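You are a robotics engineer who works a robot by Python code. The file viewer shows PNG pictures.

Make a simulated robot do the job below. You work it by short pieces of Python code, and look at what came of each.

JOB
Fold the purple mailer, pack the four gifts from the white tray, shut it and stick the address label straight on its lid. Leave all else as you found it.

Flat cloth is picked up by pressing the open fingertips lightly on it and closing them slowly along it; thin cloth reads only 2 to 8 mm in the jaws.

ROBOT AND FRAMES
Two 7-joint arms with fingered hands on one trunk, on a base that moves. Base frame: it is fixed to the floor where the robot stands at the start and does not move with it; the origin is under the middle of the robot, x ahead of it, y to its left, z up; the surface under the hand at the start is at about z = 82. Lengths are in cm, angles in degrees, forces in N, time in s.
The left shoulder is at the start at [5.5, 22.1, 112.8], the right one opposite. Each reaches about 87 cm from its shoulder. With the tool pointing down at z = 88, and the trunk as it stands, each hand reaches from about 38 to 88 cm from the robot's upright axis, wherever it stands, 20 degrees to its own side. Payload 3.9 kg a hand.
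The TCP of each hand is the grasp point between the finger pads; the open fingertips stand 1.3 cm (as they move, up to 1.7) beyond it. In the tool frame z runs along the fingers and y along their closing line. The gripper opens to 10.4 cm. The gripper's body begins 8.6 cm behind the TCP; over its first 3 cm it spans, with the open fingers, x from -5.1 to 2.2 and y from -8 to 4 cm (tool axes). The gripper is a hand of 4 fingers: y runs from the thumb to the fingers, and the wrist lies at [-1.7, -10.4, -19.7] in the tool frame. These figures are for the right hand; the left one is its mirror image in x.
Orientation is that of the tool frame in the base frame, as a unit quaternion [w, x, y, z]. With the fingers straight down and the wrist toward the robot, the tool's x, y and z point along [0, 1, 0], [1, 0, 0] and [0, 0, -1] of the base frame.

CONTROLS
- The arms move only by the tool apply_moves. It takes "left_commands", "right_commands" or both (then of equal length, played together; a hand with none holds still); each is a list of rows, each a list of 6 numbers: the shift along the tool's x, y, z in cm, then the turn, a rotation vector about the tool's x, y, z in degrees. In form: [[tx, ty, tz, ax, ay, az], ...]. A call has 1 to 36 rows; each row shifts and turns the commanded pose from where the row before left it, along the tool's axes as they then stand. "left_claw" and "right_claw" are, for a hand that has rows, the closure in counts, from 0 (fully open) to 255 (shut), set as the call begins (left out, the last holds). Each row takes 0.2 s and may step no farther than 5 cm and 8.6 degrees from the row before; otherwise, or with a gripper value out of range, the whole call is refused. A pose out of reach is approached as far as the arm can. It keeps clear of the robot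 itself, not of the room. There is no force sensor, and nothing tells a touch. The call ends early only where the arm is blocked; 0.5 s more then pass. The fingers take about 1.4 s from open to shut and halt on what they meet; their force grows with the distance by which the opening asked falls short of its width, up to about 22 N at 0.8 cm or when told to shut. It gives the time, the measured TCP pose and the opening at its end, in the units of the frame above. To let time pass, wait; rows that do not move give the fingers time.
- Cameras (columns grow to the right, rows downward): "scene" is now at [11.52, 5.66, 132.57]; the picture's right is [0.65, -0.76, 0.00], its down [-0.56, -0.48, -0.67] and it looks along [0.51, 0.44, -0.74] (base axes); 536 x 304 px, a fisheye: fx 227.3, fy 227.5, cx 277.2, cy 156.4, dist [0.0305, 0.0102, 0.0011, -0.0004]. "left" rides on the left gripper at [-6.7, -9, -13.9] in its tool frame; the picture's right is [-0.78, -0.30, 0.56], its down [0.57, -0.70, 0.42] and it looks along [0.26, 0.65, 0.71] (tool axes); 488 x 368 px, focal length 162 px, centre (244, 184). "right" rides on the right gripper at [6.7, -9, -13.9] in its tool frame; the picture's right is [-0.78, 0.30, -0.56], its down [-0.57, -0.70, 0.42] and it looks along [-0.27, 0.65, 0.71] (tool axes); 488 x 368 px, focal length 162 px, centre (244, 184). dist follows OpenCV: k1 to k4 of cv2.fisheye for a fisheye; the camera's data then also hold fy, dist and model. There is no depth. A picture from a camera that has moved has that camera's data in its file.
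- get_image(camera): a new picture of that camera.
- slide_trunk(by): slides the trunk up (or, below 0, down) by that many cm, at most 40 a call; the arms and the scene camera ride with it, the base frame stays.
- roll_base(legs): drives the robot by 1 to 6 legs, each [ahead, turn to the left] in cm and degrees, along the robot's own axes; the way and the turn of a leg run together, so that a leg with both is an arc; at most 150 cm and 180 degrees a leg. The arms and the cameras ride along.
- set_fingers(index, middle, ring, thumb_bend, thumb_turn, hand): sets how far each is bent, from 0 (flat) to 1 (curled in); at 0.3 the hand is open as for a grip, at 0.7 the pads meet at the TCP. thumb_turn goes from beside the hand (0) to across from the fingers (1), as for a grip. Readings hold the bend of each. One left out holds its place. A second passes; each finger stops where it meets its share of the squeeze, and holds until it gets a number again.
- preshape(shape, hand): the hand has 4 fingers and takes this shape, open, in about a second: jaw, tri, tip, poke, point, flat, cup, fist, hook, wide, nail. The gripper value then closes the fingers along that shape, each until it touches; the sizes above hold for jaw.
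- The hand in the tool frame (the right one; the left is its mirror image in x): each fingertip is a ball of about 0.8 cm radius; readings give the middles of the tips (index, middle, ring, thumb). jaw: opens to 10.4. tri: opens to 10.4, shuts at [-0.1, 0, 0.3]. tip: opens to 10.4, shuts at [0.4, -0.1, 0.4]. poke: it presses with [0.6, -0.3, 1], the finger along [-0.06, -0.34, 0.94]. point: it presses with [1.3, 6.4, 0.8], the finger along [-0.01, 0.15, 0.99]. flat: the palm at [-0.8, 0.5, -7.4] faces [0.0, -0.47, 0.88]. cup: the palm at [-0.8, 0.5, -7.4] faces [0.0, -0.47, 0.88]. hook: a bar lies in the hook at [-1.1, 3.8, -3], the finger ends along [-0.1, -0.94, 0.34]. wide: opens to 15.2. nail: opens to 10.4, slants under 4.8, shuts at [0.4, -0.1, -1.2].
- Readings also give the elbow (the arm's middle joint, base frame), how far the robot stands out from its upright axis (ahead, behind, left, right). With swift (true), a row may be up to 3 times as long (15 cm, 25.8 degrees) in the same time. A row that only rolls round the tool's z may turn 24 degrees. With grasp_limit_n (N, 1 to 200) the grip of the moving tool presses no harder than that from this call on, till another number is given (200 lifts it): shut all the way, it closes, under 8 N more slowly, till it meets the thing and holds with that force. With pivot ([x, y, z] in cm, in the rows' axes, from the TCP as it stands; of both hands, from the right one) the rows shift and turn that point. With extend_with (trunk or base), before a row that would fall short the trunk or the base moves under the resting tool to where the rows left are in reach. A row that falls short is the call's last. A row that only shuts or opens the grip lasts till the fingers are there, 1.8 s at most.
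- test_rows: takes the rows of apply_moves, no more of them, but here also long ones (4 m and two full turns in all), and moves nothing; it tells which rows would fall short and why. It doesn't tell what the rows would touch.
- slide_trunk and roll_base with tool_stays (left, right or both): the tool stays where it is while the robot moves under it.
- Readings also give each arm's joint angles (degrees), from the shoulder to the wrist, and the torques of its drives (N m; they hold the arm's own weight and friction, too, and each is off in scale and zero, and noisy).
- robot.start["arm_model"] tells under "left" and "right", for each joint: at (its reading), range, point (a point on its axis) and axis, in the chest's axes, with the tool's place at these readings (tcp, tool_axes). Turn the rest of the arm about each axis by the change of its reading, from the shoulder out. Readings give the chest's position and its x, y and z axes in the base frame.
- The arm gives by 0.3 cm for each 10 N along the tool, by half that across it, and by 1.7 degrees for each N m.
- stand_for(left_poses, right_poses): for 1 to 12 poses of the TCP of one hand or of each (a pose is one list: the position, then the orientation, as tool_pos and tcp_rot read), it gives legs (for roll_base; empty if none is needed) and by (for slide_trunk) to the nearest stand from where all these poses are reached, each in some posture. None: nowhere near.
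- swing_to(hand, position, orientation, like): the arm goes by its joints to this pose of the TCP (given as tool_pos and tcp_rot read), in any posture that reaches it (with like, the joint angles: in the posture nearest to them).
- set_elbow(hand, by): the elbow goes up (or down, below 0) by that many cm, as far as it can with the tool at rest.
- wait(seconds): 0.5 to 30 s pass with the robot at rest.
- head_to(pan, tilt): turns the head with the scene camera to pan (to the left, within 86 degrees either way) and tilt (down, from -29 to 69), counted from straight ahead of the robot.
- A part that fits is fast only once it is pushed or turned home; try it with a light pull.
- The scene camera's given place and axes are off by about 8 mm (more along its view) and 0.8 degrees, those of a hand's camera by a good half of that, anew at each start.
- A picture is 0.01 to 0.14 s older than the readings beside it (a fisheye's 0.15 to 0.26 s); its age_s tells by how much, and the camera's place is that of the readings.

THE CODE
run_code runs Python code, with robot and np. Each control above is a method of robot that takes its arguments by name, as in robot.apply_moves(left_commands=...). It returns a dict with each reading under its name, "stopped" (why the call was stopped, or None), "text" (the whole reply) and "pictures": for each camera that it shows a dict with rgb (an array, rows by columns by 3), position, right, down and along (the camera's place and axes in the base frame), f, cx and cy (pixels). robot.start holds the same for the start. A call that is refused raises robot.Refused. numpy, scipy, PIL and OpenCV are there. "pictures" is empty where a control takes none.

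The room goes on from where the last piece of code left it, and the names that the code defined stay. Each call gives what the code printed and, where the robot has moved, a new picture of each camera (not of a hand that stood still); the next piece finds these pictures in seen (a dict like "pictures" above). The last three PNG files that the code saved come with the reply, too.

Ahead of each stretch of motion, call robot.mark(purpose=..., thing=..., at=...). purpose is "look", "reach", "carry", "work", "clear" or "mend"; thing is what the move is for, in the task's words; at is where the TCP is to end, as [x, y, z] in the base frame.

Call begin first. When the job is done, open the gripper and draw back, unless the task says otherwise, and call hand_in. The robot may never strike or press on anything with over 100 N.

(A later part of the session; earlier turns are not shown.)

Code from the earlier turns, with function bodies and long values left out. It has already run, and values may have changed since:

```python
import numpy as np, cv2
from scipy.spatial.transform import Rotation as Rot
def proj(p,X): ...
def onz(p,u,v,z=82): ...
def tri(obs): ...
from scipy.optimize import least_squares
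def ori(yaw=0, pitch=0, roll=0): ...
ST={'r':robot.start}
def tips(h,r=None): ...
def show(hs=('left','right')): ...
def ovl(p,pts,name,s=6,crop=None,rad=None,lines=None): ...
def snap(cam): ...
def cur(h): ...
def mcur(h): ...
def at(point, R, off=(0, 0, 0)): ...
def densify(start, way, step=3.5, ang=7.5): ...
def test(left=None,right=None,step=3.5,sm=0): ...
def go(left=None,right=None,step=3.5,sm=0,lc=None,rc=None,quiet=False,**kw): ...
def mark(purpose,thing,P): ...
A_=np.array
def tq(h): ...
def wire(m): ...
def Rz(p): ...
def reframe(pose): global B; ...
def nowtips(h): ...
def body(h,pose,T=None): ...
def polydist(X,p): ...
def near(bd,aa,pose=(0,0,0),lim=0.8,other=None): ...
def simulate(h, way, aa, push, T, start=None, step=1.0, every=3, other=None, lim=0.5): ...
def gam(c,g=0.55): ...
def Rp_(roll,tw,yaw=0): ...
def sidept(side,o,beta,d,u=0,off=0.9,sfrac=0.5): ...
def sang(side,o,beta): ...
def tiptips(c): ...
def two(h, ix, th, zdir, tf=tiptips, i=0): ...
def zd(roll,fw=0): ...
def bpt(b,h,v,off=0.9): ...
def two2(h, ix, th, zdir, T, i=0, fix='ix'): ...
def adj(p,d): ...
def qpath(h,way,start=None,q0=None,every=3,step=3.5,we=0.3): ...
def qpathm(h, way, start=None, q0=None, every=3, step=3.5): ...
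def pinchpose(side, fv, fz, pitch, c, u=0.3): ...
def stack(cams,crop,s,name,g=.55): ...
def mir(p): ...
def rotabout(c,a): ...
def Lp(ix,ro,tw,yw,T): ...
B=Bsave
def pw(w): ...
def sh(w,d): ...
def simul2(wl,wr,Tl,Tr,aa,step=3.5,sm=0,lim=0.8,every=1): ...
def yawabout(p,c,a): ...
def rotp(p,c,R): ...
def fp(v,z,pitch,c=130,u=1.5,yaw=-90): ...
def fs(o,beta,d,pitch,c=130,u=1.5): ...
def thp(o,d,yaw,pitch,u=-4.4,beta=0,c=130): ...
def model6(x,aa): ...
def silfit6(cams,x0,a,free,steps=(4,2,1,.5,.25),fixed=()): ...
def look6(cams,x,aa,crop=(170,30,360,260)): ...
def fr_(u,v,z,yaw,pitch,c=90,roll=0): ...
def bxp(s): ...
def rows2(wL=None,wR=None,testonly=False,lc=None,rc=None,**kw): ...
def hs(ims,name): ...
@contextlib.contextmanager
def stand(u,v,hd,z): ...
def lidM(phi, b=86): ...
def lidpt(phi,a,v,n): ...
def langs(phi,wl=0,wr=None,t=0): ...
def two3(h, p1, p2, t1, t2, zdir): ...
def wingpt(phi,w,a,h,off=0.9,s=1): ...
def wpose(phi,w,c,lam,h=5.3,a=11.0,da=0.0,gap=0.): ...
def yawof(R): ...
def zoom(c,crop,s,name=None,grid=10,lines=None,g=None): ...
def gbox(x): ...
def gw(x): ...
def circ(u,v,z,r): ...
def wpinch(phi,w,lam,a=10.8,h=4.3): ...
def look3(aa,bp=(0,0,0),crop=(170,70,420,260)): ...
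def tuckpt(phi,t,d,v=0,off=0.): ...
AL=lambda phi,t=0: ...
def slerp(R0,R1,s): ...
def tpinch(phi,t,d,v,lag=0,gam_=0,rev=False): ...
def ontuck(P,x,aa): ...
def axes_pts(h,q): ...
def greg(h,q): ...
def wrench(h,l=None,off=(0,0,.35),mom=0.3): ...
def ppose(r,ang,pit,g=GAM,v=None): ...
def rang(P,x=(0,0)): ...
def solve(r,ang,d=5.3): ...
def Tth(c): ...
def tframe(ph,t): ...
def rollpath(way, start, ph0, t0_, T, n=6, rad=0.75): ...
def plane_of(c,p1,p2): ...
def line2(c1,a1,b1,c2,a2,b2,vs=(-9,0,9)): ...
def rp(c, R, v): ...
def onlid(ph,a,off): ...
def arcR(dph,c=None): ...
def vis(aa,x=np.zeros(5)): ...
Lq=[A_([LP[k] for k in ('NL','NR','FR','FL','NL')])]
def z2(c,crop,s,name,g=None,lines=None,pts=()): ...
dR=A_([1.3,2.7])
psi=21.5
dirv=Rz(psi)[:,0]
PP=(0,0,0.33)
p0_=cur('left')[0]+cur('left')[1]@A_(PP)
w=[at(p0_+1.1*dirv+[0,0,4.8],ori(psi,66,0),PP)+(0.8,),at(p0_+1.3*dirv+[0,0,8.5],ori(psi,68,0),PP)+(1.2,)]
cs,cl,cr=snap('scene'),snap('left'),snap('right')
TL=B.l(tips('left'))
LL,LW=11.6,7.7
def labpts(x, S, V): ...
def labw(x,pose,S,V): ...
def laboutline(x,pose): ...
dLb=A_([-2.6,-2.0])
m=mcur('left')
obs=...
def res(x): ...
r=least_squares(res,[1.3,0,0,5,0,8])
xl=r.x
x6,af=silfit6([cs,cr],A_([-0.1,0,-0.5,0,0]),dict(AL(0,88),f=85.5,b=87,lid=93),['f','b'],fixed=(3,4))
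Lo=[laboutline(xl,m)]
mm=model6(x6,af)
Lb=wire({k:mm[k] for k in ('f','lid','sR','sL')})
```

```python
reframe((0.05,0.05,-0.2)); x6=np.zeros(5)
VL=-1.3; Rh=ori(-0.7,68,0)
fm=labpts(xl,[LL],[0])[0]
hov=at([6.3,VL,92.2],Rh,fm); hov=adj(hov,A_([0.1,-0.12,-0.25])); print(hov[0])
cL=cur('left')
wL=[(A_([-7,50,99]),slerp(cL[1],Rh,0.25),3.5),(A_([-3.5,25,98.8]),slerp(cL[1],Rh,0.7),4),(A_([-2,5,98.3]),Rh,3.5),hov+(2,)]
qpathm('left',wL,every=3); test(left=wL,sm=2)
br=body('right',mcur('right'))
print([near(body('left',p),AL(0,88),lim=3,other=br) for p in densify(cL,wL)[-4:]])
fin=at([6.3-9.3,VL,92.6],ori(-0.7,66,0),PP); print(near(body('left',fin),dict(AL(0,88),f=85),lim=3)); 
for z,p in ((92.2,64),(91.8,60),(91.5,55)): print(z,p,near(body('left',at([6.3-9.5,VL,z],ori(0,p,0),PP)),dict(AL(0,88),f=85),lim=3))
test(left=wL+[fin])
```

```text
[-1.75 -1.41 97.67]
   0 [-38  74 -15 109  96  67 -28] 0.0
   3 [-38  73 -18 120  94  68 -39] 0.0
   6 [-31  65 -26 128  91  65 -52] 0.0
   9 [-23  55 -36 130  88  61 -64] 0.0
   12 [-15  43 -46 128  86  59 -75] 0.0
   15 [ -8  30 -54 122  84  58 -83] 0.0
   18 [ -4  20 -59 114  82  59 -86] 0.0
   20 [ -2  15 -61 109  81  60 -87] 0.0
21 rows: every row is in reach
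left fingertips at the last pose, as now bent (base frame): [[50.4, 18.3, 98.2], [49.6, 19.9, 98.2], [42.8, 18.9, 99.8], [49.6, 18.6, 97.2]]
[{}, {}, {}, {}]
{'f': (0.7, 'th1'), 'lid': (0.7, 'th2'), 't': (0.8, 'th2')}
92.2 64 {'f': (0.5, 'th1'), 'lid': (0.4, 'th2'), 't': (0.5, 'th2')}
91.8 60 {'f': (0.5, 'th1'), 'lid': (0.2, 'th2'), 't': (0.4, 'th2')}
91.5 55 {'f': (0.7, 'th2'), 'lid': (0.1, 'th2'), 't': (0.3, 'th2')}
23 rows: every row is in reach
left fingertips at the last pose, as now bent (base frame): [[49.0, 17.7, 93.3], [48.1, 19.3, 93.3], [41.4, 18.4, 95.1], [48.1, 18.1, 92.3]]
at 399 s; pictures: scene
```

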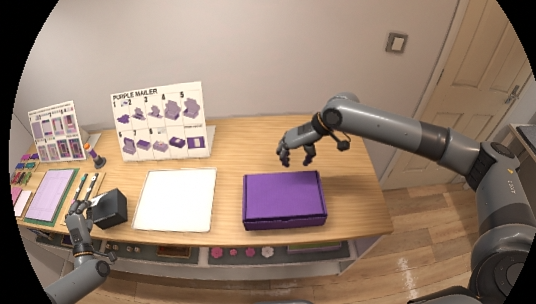

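```python
mark('carry','address label',hov[0])
go(left=wL,sm=2); print(ST['r']['left_fingertips'])
cs,cl,cr=snap('scene'),snap('left'),snap('right'); m=mcur('left'); Lo=[laboutline(xl,m)]
tgt=[A_([[6.3,VL+LW/2,90],[6.3,VL-LW/2,90],[6.3-LL,VL-LW/2,90],[6.3-LL,VL+LW/2,90],[6.3,VL+LW/2,90]])]
zoom(cs,(235,150,335,235),10,'a.png',lines=Lo); zoom(cr,(90,100,280,300),5,'b.png',lines=Lo); zoom(cl,(200,150,350,310),6,'c.png',g=0.6,lines=Lo)
```

```text
left tcp(B) [-2.01 -1.21 97.78] err [-0.27  0.2   0.11] 0.5 w 0.0 q [ -3  16 -61 111  82  60 -89] bend [0.71, 0.71, 1.0, 0.71, 1.0]
   tips(B) [[-1.53, -1.94, 98.11], [-1.55, -0.09, 98.08], [-8.15, 1.93, 99.92], [-2.1, -1.17, 97.07]]
t 404.2 chest [5.05, 2.54, 129.55]
[[-0.72, 0.5, 0.33], [1.12, 0.45, 0.3], [3.05, -0.39, -6.53], [0.03, -0.69, 0.19]]
at 404 s; pictures: scene, left, a.png, b.png, c.png
```

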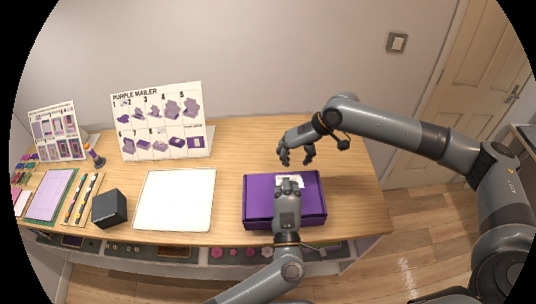

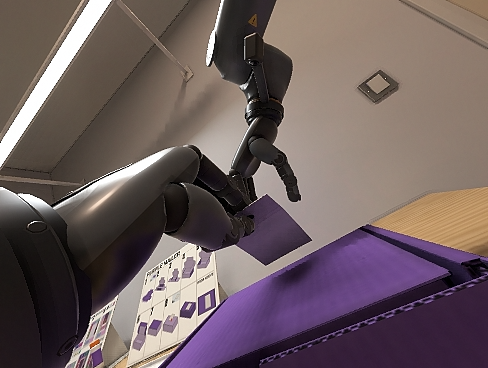

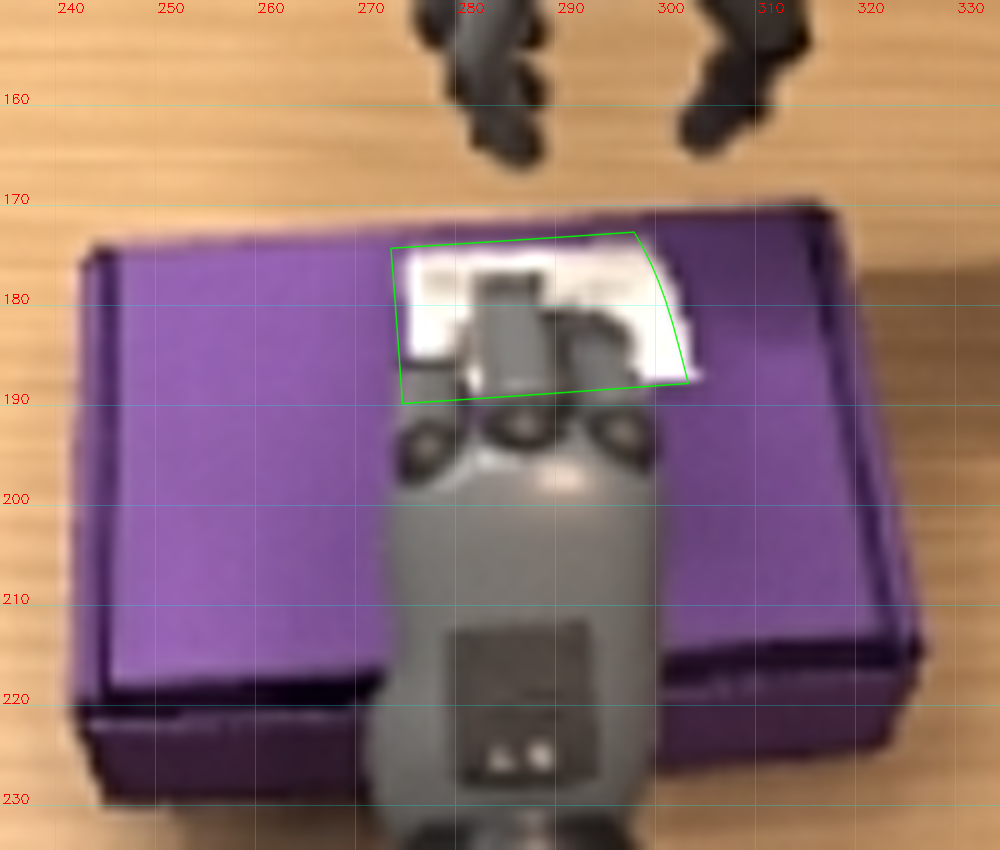

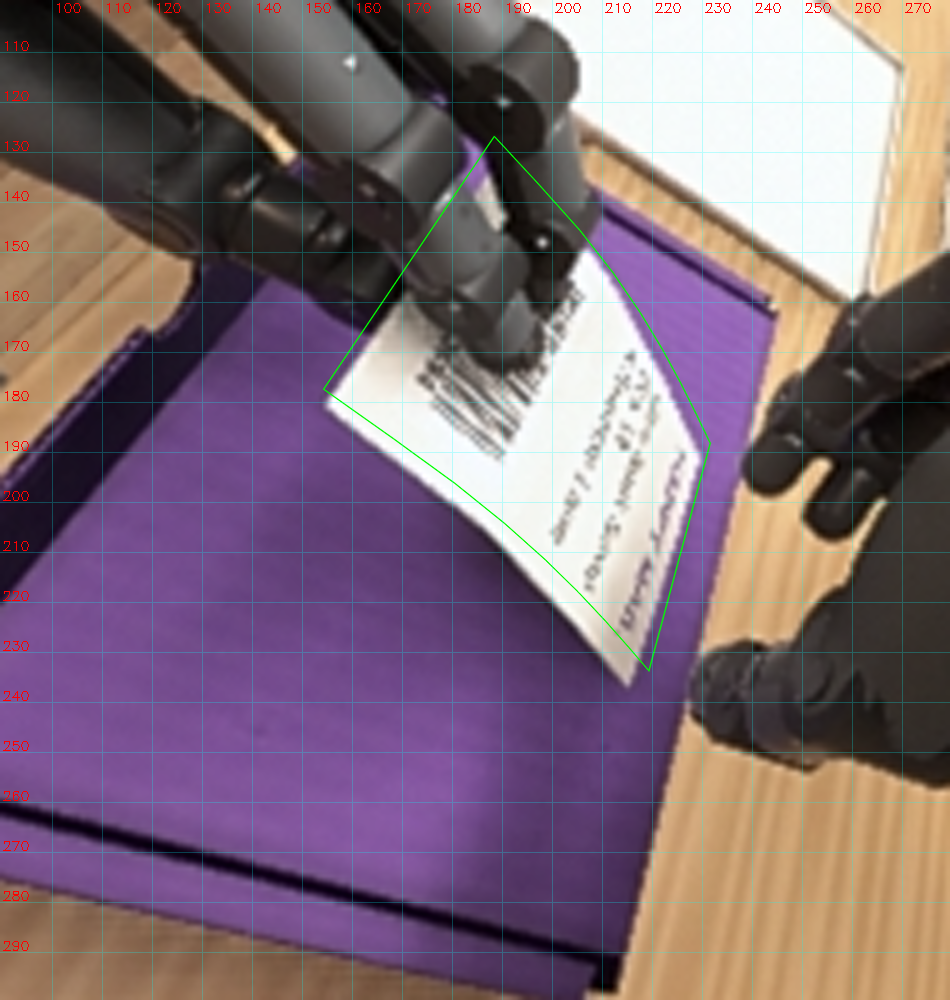

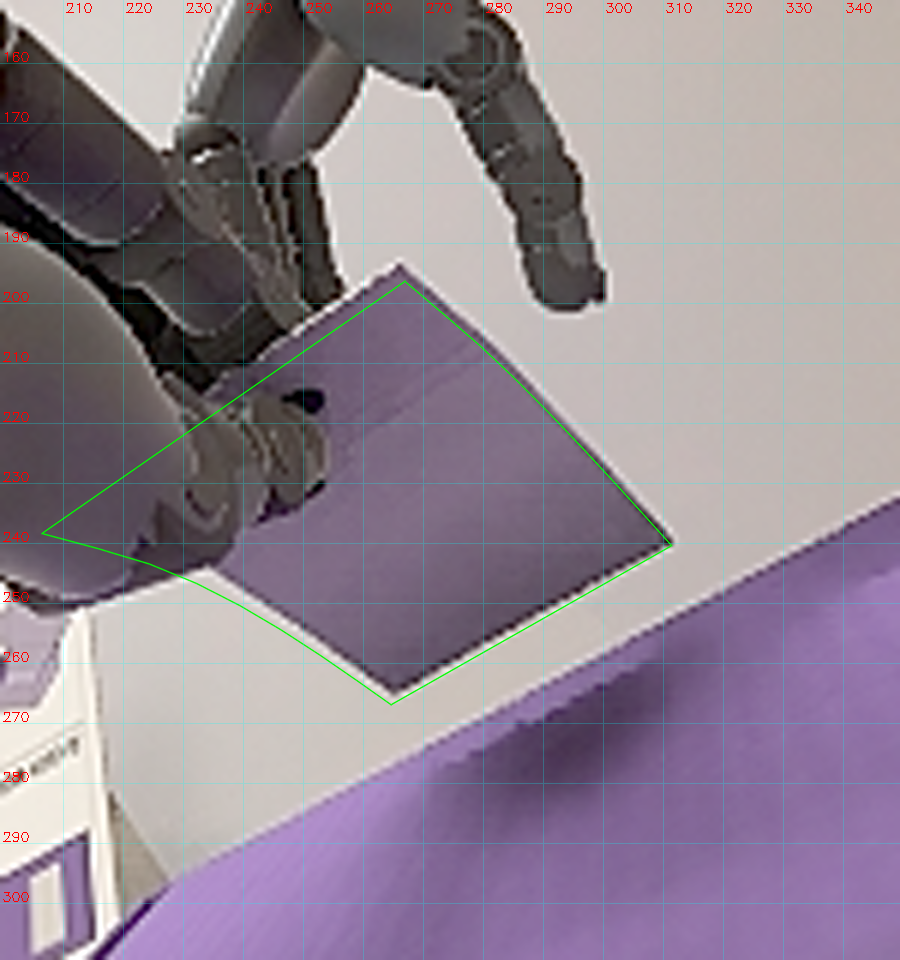

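```python
O3={'FL':((275.2,174.9),(229.6,190.8),(265.3,265.3)),'FR':((298.8,173.7),(215,237.3),(311.8,240.3)),'NR':((304.7,187.3),(154.3,180.3),(266.3,193.3))}
Q={}
for k,(a,b,c) in O3.items():
    X,e=tri([(cs,*a),(cr,*b),(cl,*(A_(c)-dLb))]); Q[k]=X; X2,e2=tri([(cr,*b),(cl,*(A_(c)-dLb))]); X3,e3=tri([(cs,*a),(cr,*b)]); print(k,X.round(2),np.round(e,2),X2.round(2),X3.round(2))
d=Q['FL']-Q['FR']; print('far edge yaw',np.degrees(np.arctan2(-d[0],d[1])).round(2),'len',np.linalg.norm(d).round(2),'dz',d[2].round(2)); d=Q['FR']-Q['NR']; print('side yaw',np.degrees(np.arctan2(d[1],d[0])).round(2),np.linalg.norm(d).round(2))
def hdir(c,a,b):
    n,_=plane_of(c,a,b); d=np.cross(n,[0,0,1]); return round(float(np.degrees(np.arctan(-d[0]/d[1]))),2)
print('R cam: label far',hdir(cr,(229.6,190.8),(215,237.3)),'lid back',hdir(cr,(245,162.5),(213.3,292)))
print('scene: label far',hdir(cs,(275.2,174.9),(298.8,173.7)),'lid back',hdir(cs,(246.5,174),(315,169.5)),'lid front',hdir(cs,(245.5,217.8),(321.5,212.8)))
print('lid corners R cam',[onz(cr,*p,90).round(2).tolist() for p in ((245,162.5),(213.3,291))])
```

```text
FL [ 5.96  2.15 91.74] [0.02 0.01 0.02] [ 5.96  2.16 91.73] [ 5.96  2.13 91.76]
FR [ 5.89 -5.4  91.66] [0.08 0.19 0.13] [ 5.81 -5.43 91.67] [ 6.   -5.44 91.43]
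NR [-3.4  -5.33 98.36] [0.11 0.02 0.1 ] [-3.4  -5.26 98.33] [-3.4  -5.4  98.44]
far edge yaw -0.56 len 7.55 dz 0.08
side yaw -0.41 11.45
R cam: label far -1.36 lid back 0.01
scene: label far -0.52 lid back 0.64 lid front 0.13
lid corners R cam [[8.22, 11.7, 90.0], [8.19, -11.23, 90.0]]
at 404 s; pictures: none, as the robot has not moved
```

```python
cL=cur('left'); mL=mcur('left'); eL=cL[0]-mL[0]
far=(Q['FL']+Q['FR'])/2; pin=mL[0]+mL[1]@A_(PP); print(far.round(2),(pin-far).round(2))
Rc=Rz(0.8)@cL[1]; FT=A_([6.28,-1.42,90.0]); dv_=(Rz(0.8)@(pin-far))[1]; ch=np.hypot(*(pin-far)[[0,2]]); dz0=(pin-far)[2]
def lp(dz,lift=0,dp=0,ex=0): 
    R=Rot.from_euler('y',dp,degrees=True).as_matrix()@Rc
    return adj(at(FT+[-np.sqrt((ch+ex)**2-dz**2),dv_,dz+lift],R,PP),A_([0.18,-0.17,-0.17]))
wL=[lp(dz0,1.1),lp(dz0,0.45),lp(dz0,0),lp(5.4,0,0.5,.02),lp(4.8,0,1,.03),lp(4.1,0,2,.03),lp(3.4,0,3,.02),lp(2.8,0,4,0)]
TR=nowtips('right').copy(); c0=cur('right'); Rr=ori(86,0,0)
def rp(c,R,v): mid=(TR[0]+TR[3])/2; return A_([c[0],v,c[1]])-R@mid,R
pr=rp((5.3,92.6),Rr,-1.42); print((pr[0]+TR@Rr.T).round(2))
wR=[(c0[0]+(pr[0]-c0[0])*s,slerp(c0[1],Rr,s)) for s in (0.04,0.12,0.22,0.36,0.52,0.7,0.87,1)]
print([p[0].round(2).tolist() for p in wL]); rows2(wL,wR,testonly=True); print(near(body('left',wL[-1]),dict(AL(0,88),f=85),lim=3,other=body('right',pr)))
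mark('carry','address label',wL[-1][0])
rows2(wL,wR)
cs,cl,cr=snap('scene'),snap('left'),snap('right')
tgt=[A_([[6.28,-1.42+3.8,90],[6.28,-1.42-3.8,90],[6.28-11.55,-1.42-3.8,90],[6.28-11.55,-1.42+3.8,90],[6.28,-1.42+3.8,90]])]
zoom(cs,(235,150,335,235),10,'a.png',lines=tgt); zoom(cr,(110,120,310,320),5,'b.png',lines=tgt); zoom(cl,(200,130,380,290),6,'c.png',g=0.6,lines=tgt)
```

```text
[ 5.92 -1.62 91.7 ] [-7.63  0.41  5.95]
[[ 5.09  1.25 92.51]
 [ 7.04  1.05 92.53]
 [ 9.24  1.05 92.88]
 [ 5.51 -4.09 92.68]]
[[-1.48, -1.28, 97.01], [-1.48, -1.28, 96.36], [-1.48, -1.28, 95.91], [-1.9, -1.28, 95.36], [-2.28, -1.28, 94.76], [-2.64, -1.28, 94.06], [-2.92, -1.28, 93.37], [-3.1, -1.28, 92.77]]
every row is in reach
left fingertips at the last pose, as now bent (base frame): [[49.1, 17.8, 93.3], [48.3, 19.4, 93.3], [41.6, 18.4, 95.5], [48.2, 18.2, 92.3]]
right fingertips at the last pose, as now bent (base frame): [[54.8, 23.8, 92.7], [56.7, 24.5, 92.7], [58.6, 25.4, 93.1], [57.5, 19.2, 92.8]]
[np.float64(0.8), np.float64(0.9)]
{'f': (0.9, 'th1'), 'lid': (0.8, 'th2'), 't': (0.9, 'th2')}
left tcp(B) [-3.22 -1.27 92.93] err [-0.12  0.02  0.16] 0.4 w 0.0 q [ -4  15 -62 105  82  62 -85] bend [0.71, 0.71, 1.0, 0.71, 1.0]
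   tips(B) [[-2.71, -1.99, 93.23], [-2.75, -0.15, 93.2], [-9.24, 1.81, 95.46], [-3.35, -1.24, 92.23]]
right tcp(B) [ 5.72 -1.42 93.15] err [-0.05  0.02  0.22] 0.3 w 3.7 q [ 56  49 -67  97  93 -50 -38] bend [0.56, 0.56, 0.56, 0.56, 1.0]
   tips(B) [[5.05, 1.28, 92.74], [7.0, 1.07, 92.75], [9.21, 1.06, 93.1], [5.46, -4.07, 92.89]]
t 406.4 chest [5.06, 2.52, 129.52]
at 406 s; pictures: scene, right, left, a.png, b.png, c.png
```

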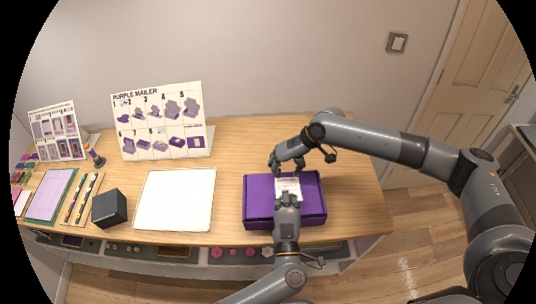

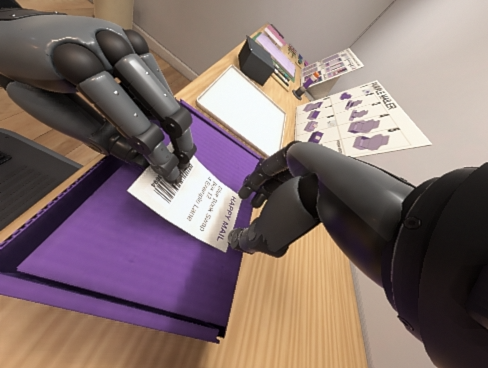

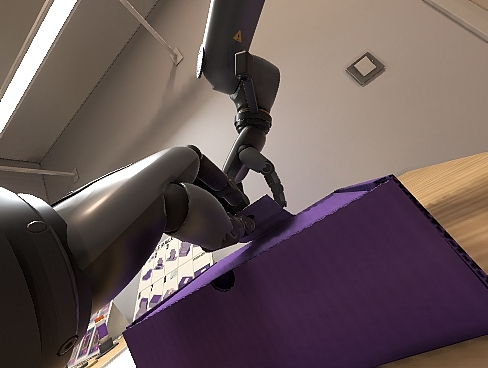

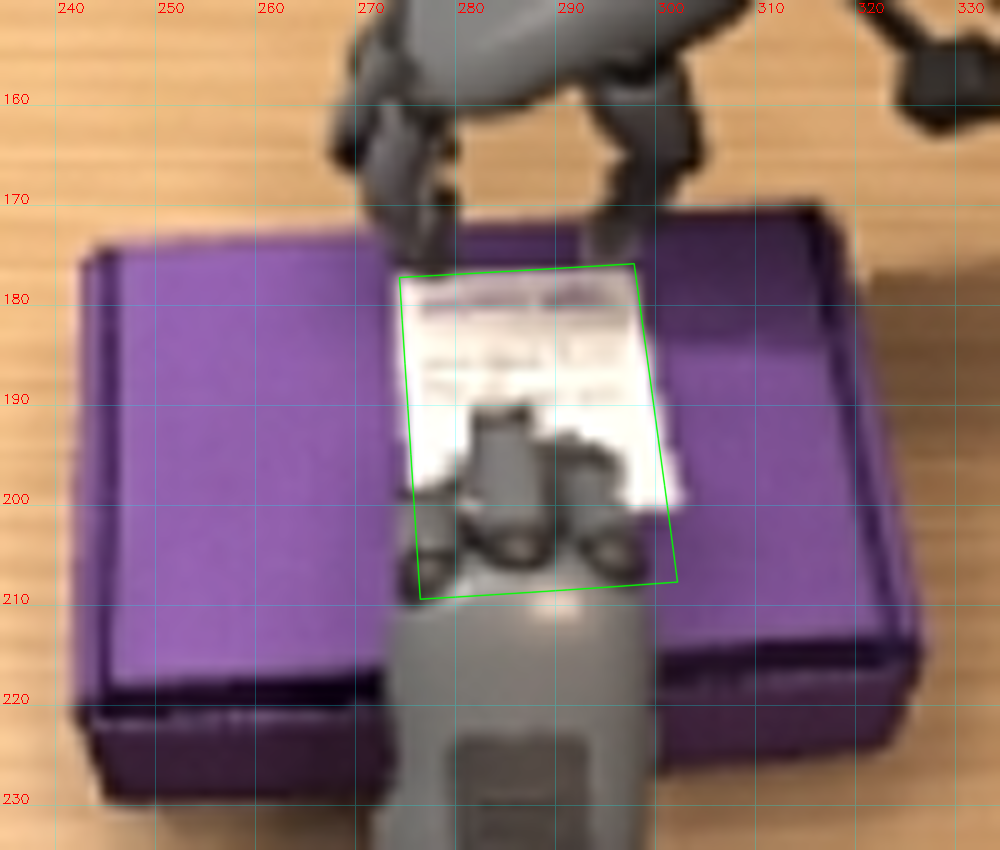

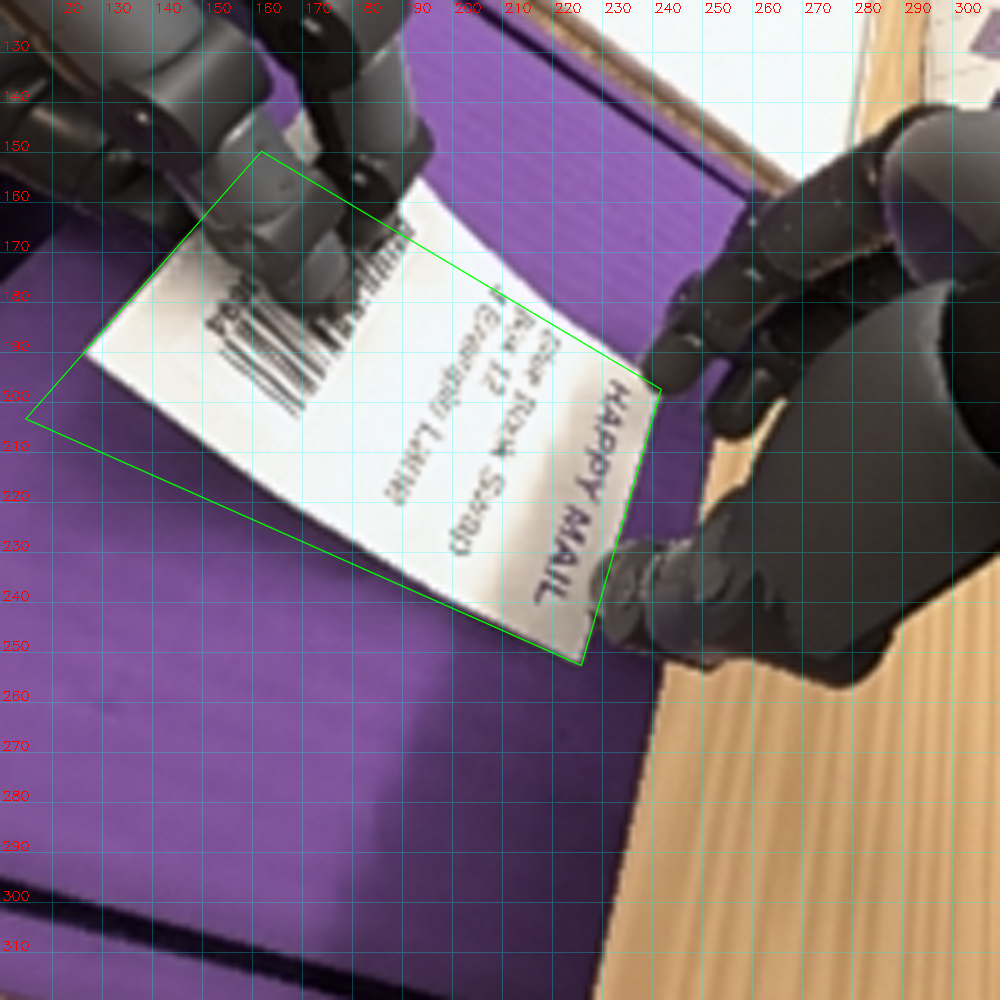

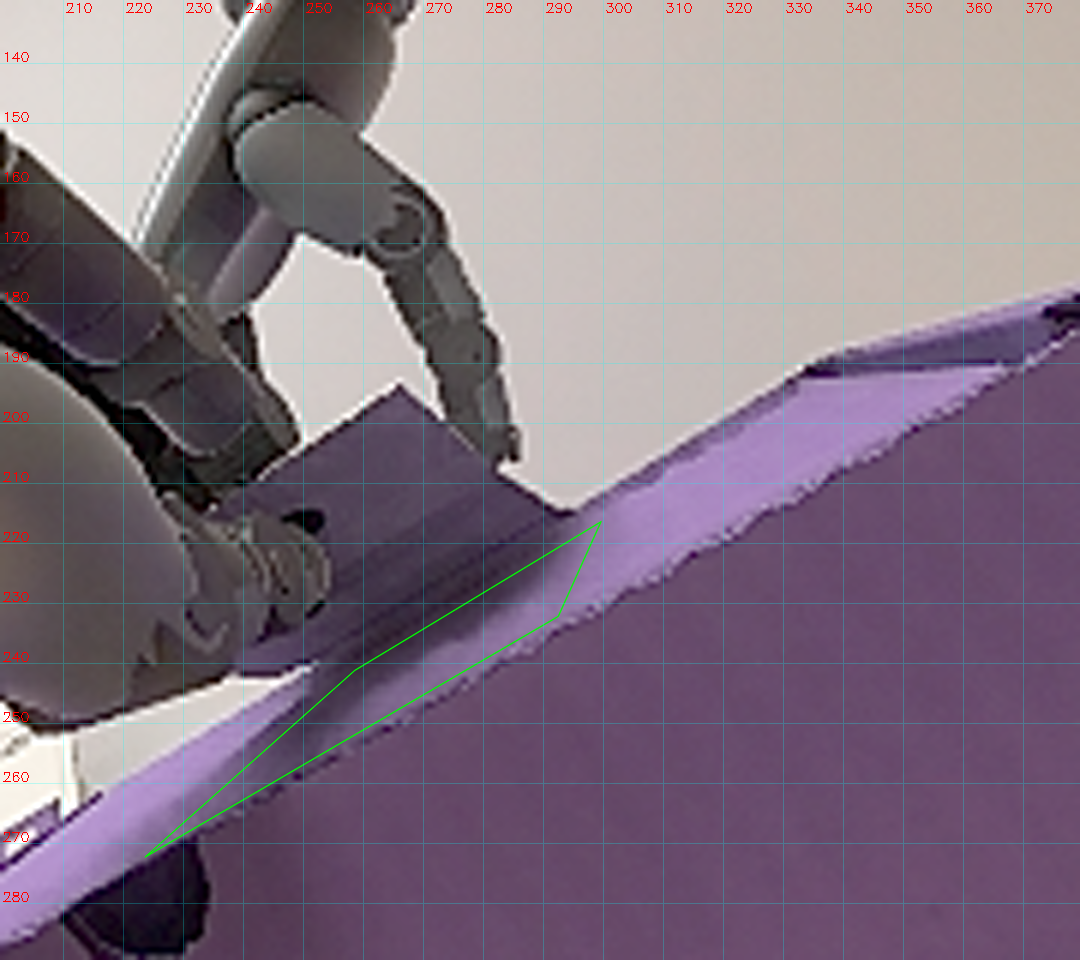

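```python
Rr=ori(88,0,0)
p1=rp((5.15,91.2),Rr,-1.42); p2=rp((5.15,90.0),Rr,-1.42)
mark('work','address label',p2[0])
rows2(wR=[rp((5.2,91.8),ori(87,0,0),-1.42),p1,rp((5.15,90.7),Rr,-1.42),rp((5.15,90.3),Rr,-1.42),p2]); print(tq('right'),ST['r']['right_fingertips'])
cr=snap('right'); zoom(cr,(110,120,310,320),5,'c.png',lines=tgt)
eR=mcur('right')[0][2]-cur('right')[0][2]; print('overlap',eR)
```

```text
right tcp(B) [ 5.55 -1.35 91.32] err [-0.07  0.08  0.98] 0.3 w 3.79 q [ 55  47 -69  94  94 -49 -42] bend [0.56, 0.56, 0.56, 0.55, 1.0]
   tips(B) [[4.76, 1.32, 90.89], [6.72, 1.2, 90.92], [8.92, 1.28, 91.28], [5.31, -4.2, 91.1]]
t 407.9 chest [5.05, 2.56, 129.63]
[10.03  5.22  3.27  0.46 -0.66 -0.02 -0.12] [[0.87, 2.64, 0.42], [-1.09, 2.58, 0.4], [-3.29, 2.73, 0.05], [0.15, -2.86, 0.22]]
overlap 0.9849999999999994
at 408 s; pictures: scene, right, c.png
```

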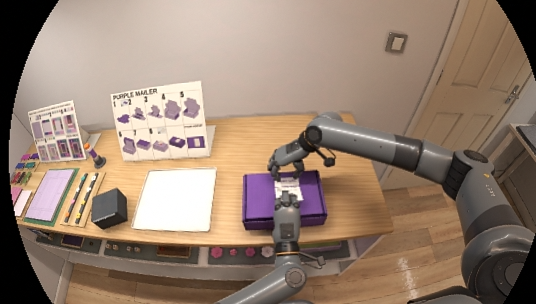

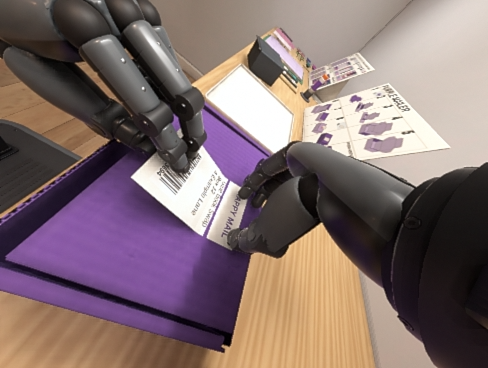

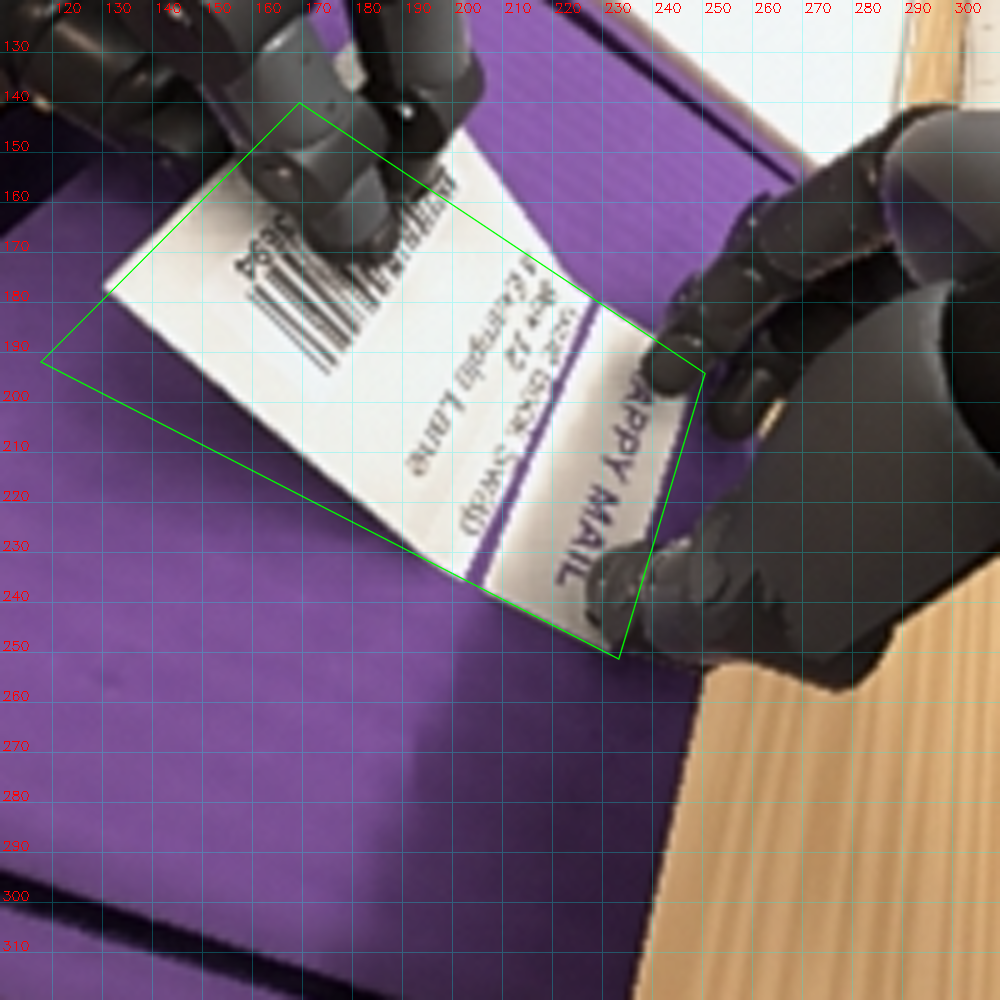

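```python
cL=cur('left')
dl=[(0,0,0.1),(0,0,0.3),(-0.5,0,0.5),(-1.5,0,0.8),(-3,0,1.3),(-5,0.5,2.2),(-7.5,1.5,3.2),(-10,3.5,4.2),(-12,6.5,5),(-13,9.5,5.5)]
wL=[adj(cL,A_(d)) for d in dl]
wL=[(p[0],slerp(cL[1],ori(-15,60,0),max(0,(i-4)/5))) for i,p in enumerate(wL)]
rows2(wL,testonly=True)
mark('clear','address label',wL[-1][0])
rows2(wL,lc=195)
cs,cl,cr=snap('scene'),snap('left'),snap('right')
tgt=[t+[0,0,0.2] for t in tgt]
zoom(cs,(235,150,335,235),10,'a.png',lines=tgt); zoom(cr,(100,110,300,310),5,'b.png',lines=tgt); zoom(cl,(220,130,440,330),5,'c.png',g=0.6)
```

```text
every row is in reach
left fingertips at the last pose, as now bent (base frame): [[33.3, 20.8, 98.8], [32.9, 22.6, 98.8], [26.3, 23.4, 101.5], [32.4, 21.4, 97.8]]
[np.float64(2.8)]
left tcp(B) [-16.55   8.35  98.64] err [-0.45  0.13  0.37] 0.3 w 2.52 q [-19  54 -66 142  80  56 -79] bend [0.61, 0.61, 0.95, 0.6, 1.0]
   tips(B) [[-15.49, 7.11, 100.2], [-15.03, 9.03, 100.16], [-20.61, 12.53, 100.7], [-17.35, 8.54, 96.6]]
t 411.4 chest [5.0, 2.61, 129.63]
at 412 s; pictures: scene, left, a.png, b.png, c.png
```

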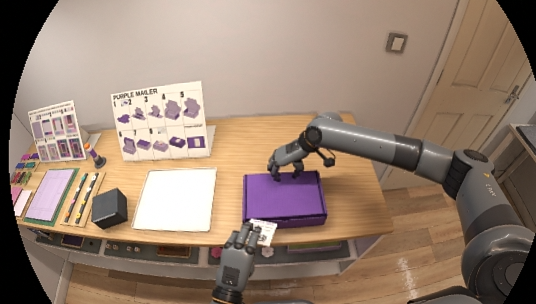

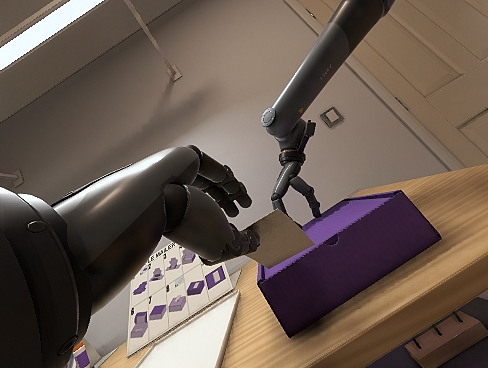

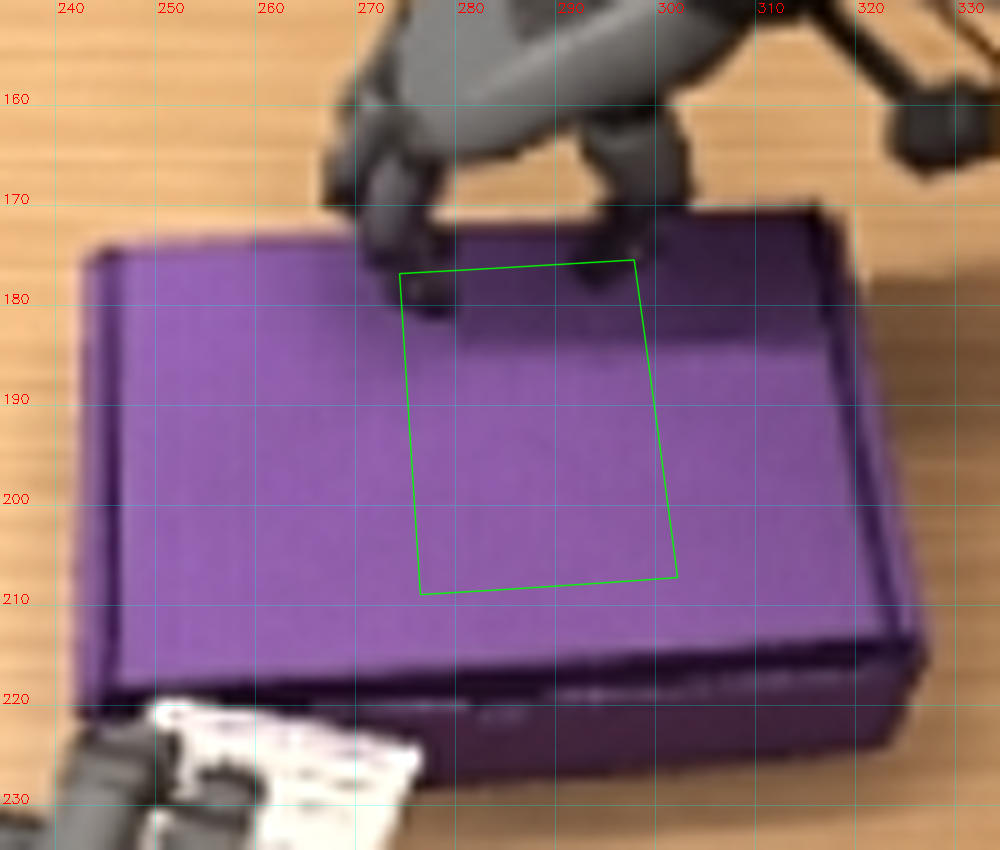

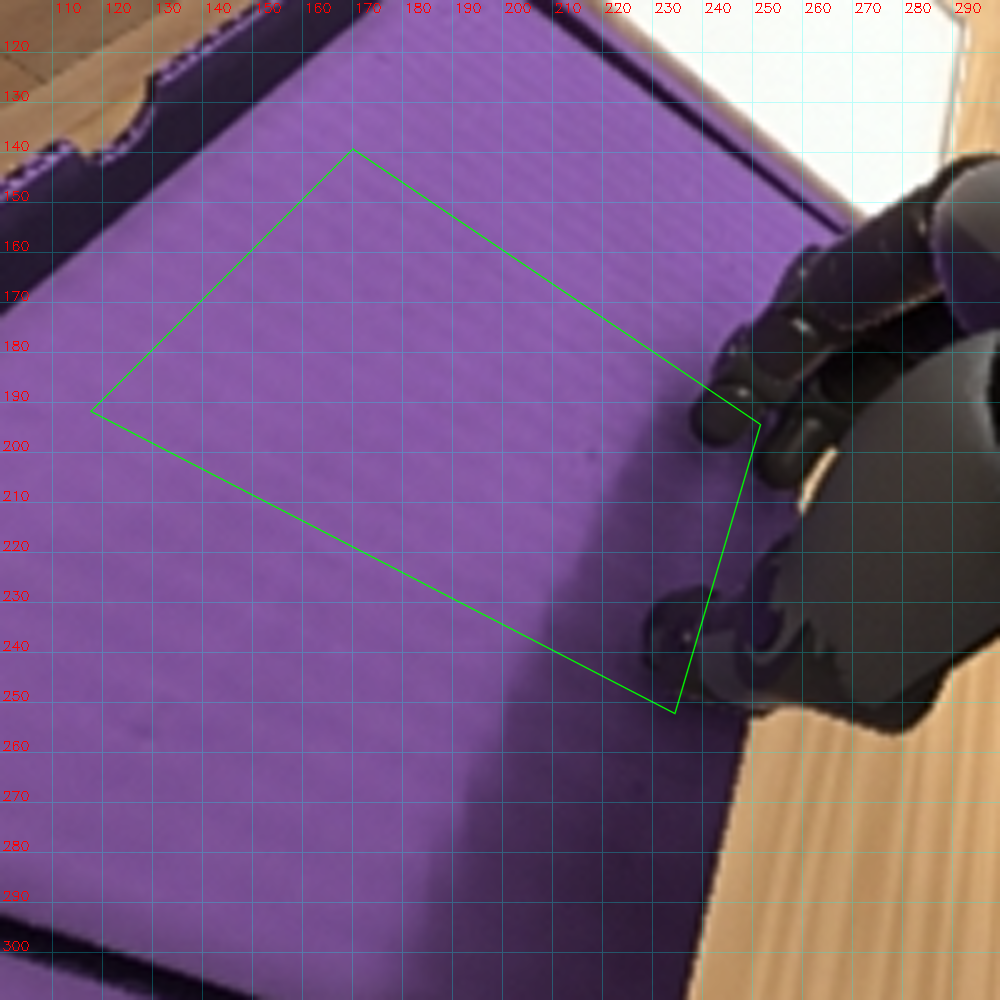

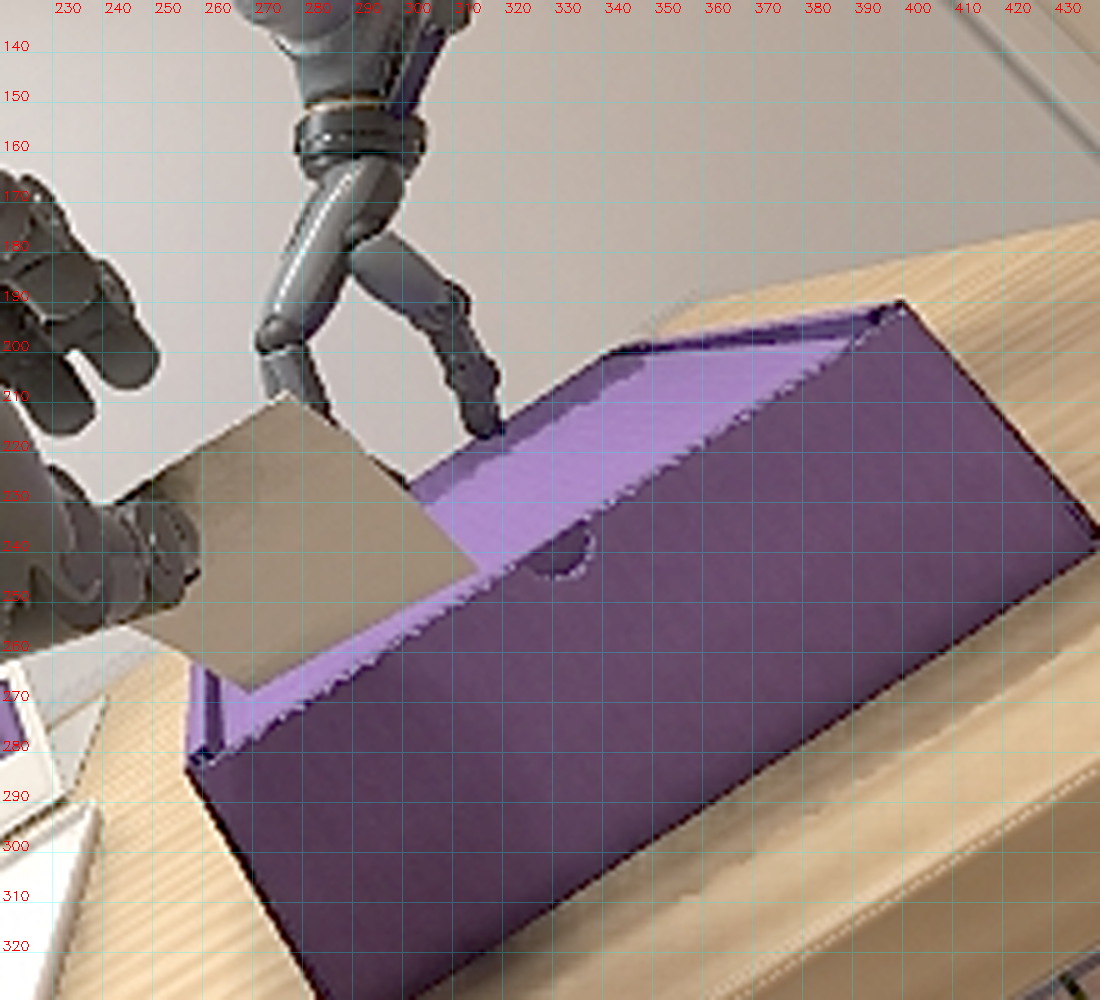

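```python
show(); print(ST['r']['left_fingertips'],ST['r']['right_fingertips'],tq('right'))
ovl(gam(cr,.8),[],'a.png',2.5); zoom(cl,(200,180,330,280),9,'b.png',g=0.55,grid=1000); zoom(cs,(215,205,295,275),13,'c.png',grid=1000)
```

```text
left tcp(B) [-16.55   8.35  98.64] err [-0.45  0.13  0.37] 0.3 w 2.52 q [-19  54 -66 142  80  56 -79] bend [0.61, 0.61, 0.95, 0.6, 1.0]
   tips(B) [[-15.49, 7.11, 100.2], [-15.03, 9.03, 100.16], [-20.61, 12.53, 100.7], [-17.35, 8.54, 96.6]]
right tcp(B) [ 5.68 -1.28 91.2 ] err [0.06 0.15 0.87] 0.6 w 3.68 q [ 55  47 -68  94  94 -49 -42] bend [0.56, 0.56, 0.56, 0.56, 1.0]
   tips(B) [[4.89, 1.39, 90.77], [6.85, 1.27, 90.81], [9.05, 1.36, 91.18], [5.69, -3.85, 90.92]]
t 411.4 chest [5.0, 2.61, 129.63]
[[-0.92, 2.03, 0.38], [1.05, 1.97, 0.35], [2.97, -0.74, -5.37], [-0.02, -2.18, 0.32]] [[0.87, 2.64, 0.42], [-1.09, 2.58, 0.4], [-3.29, 2.73, 0.05], [-0.08, -2.57, 0.28]] [10.    5.3   3.2  -0.14 -0.59 -0.56 -0.02]
at 412 s; pictures: a.png, b.png, c.png
```

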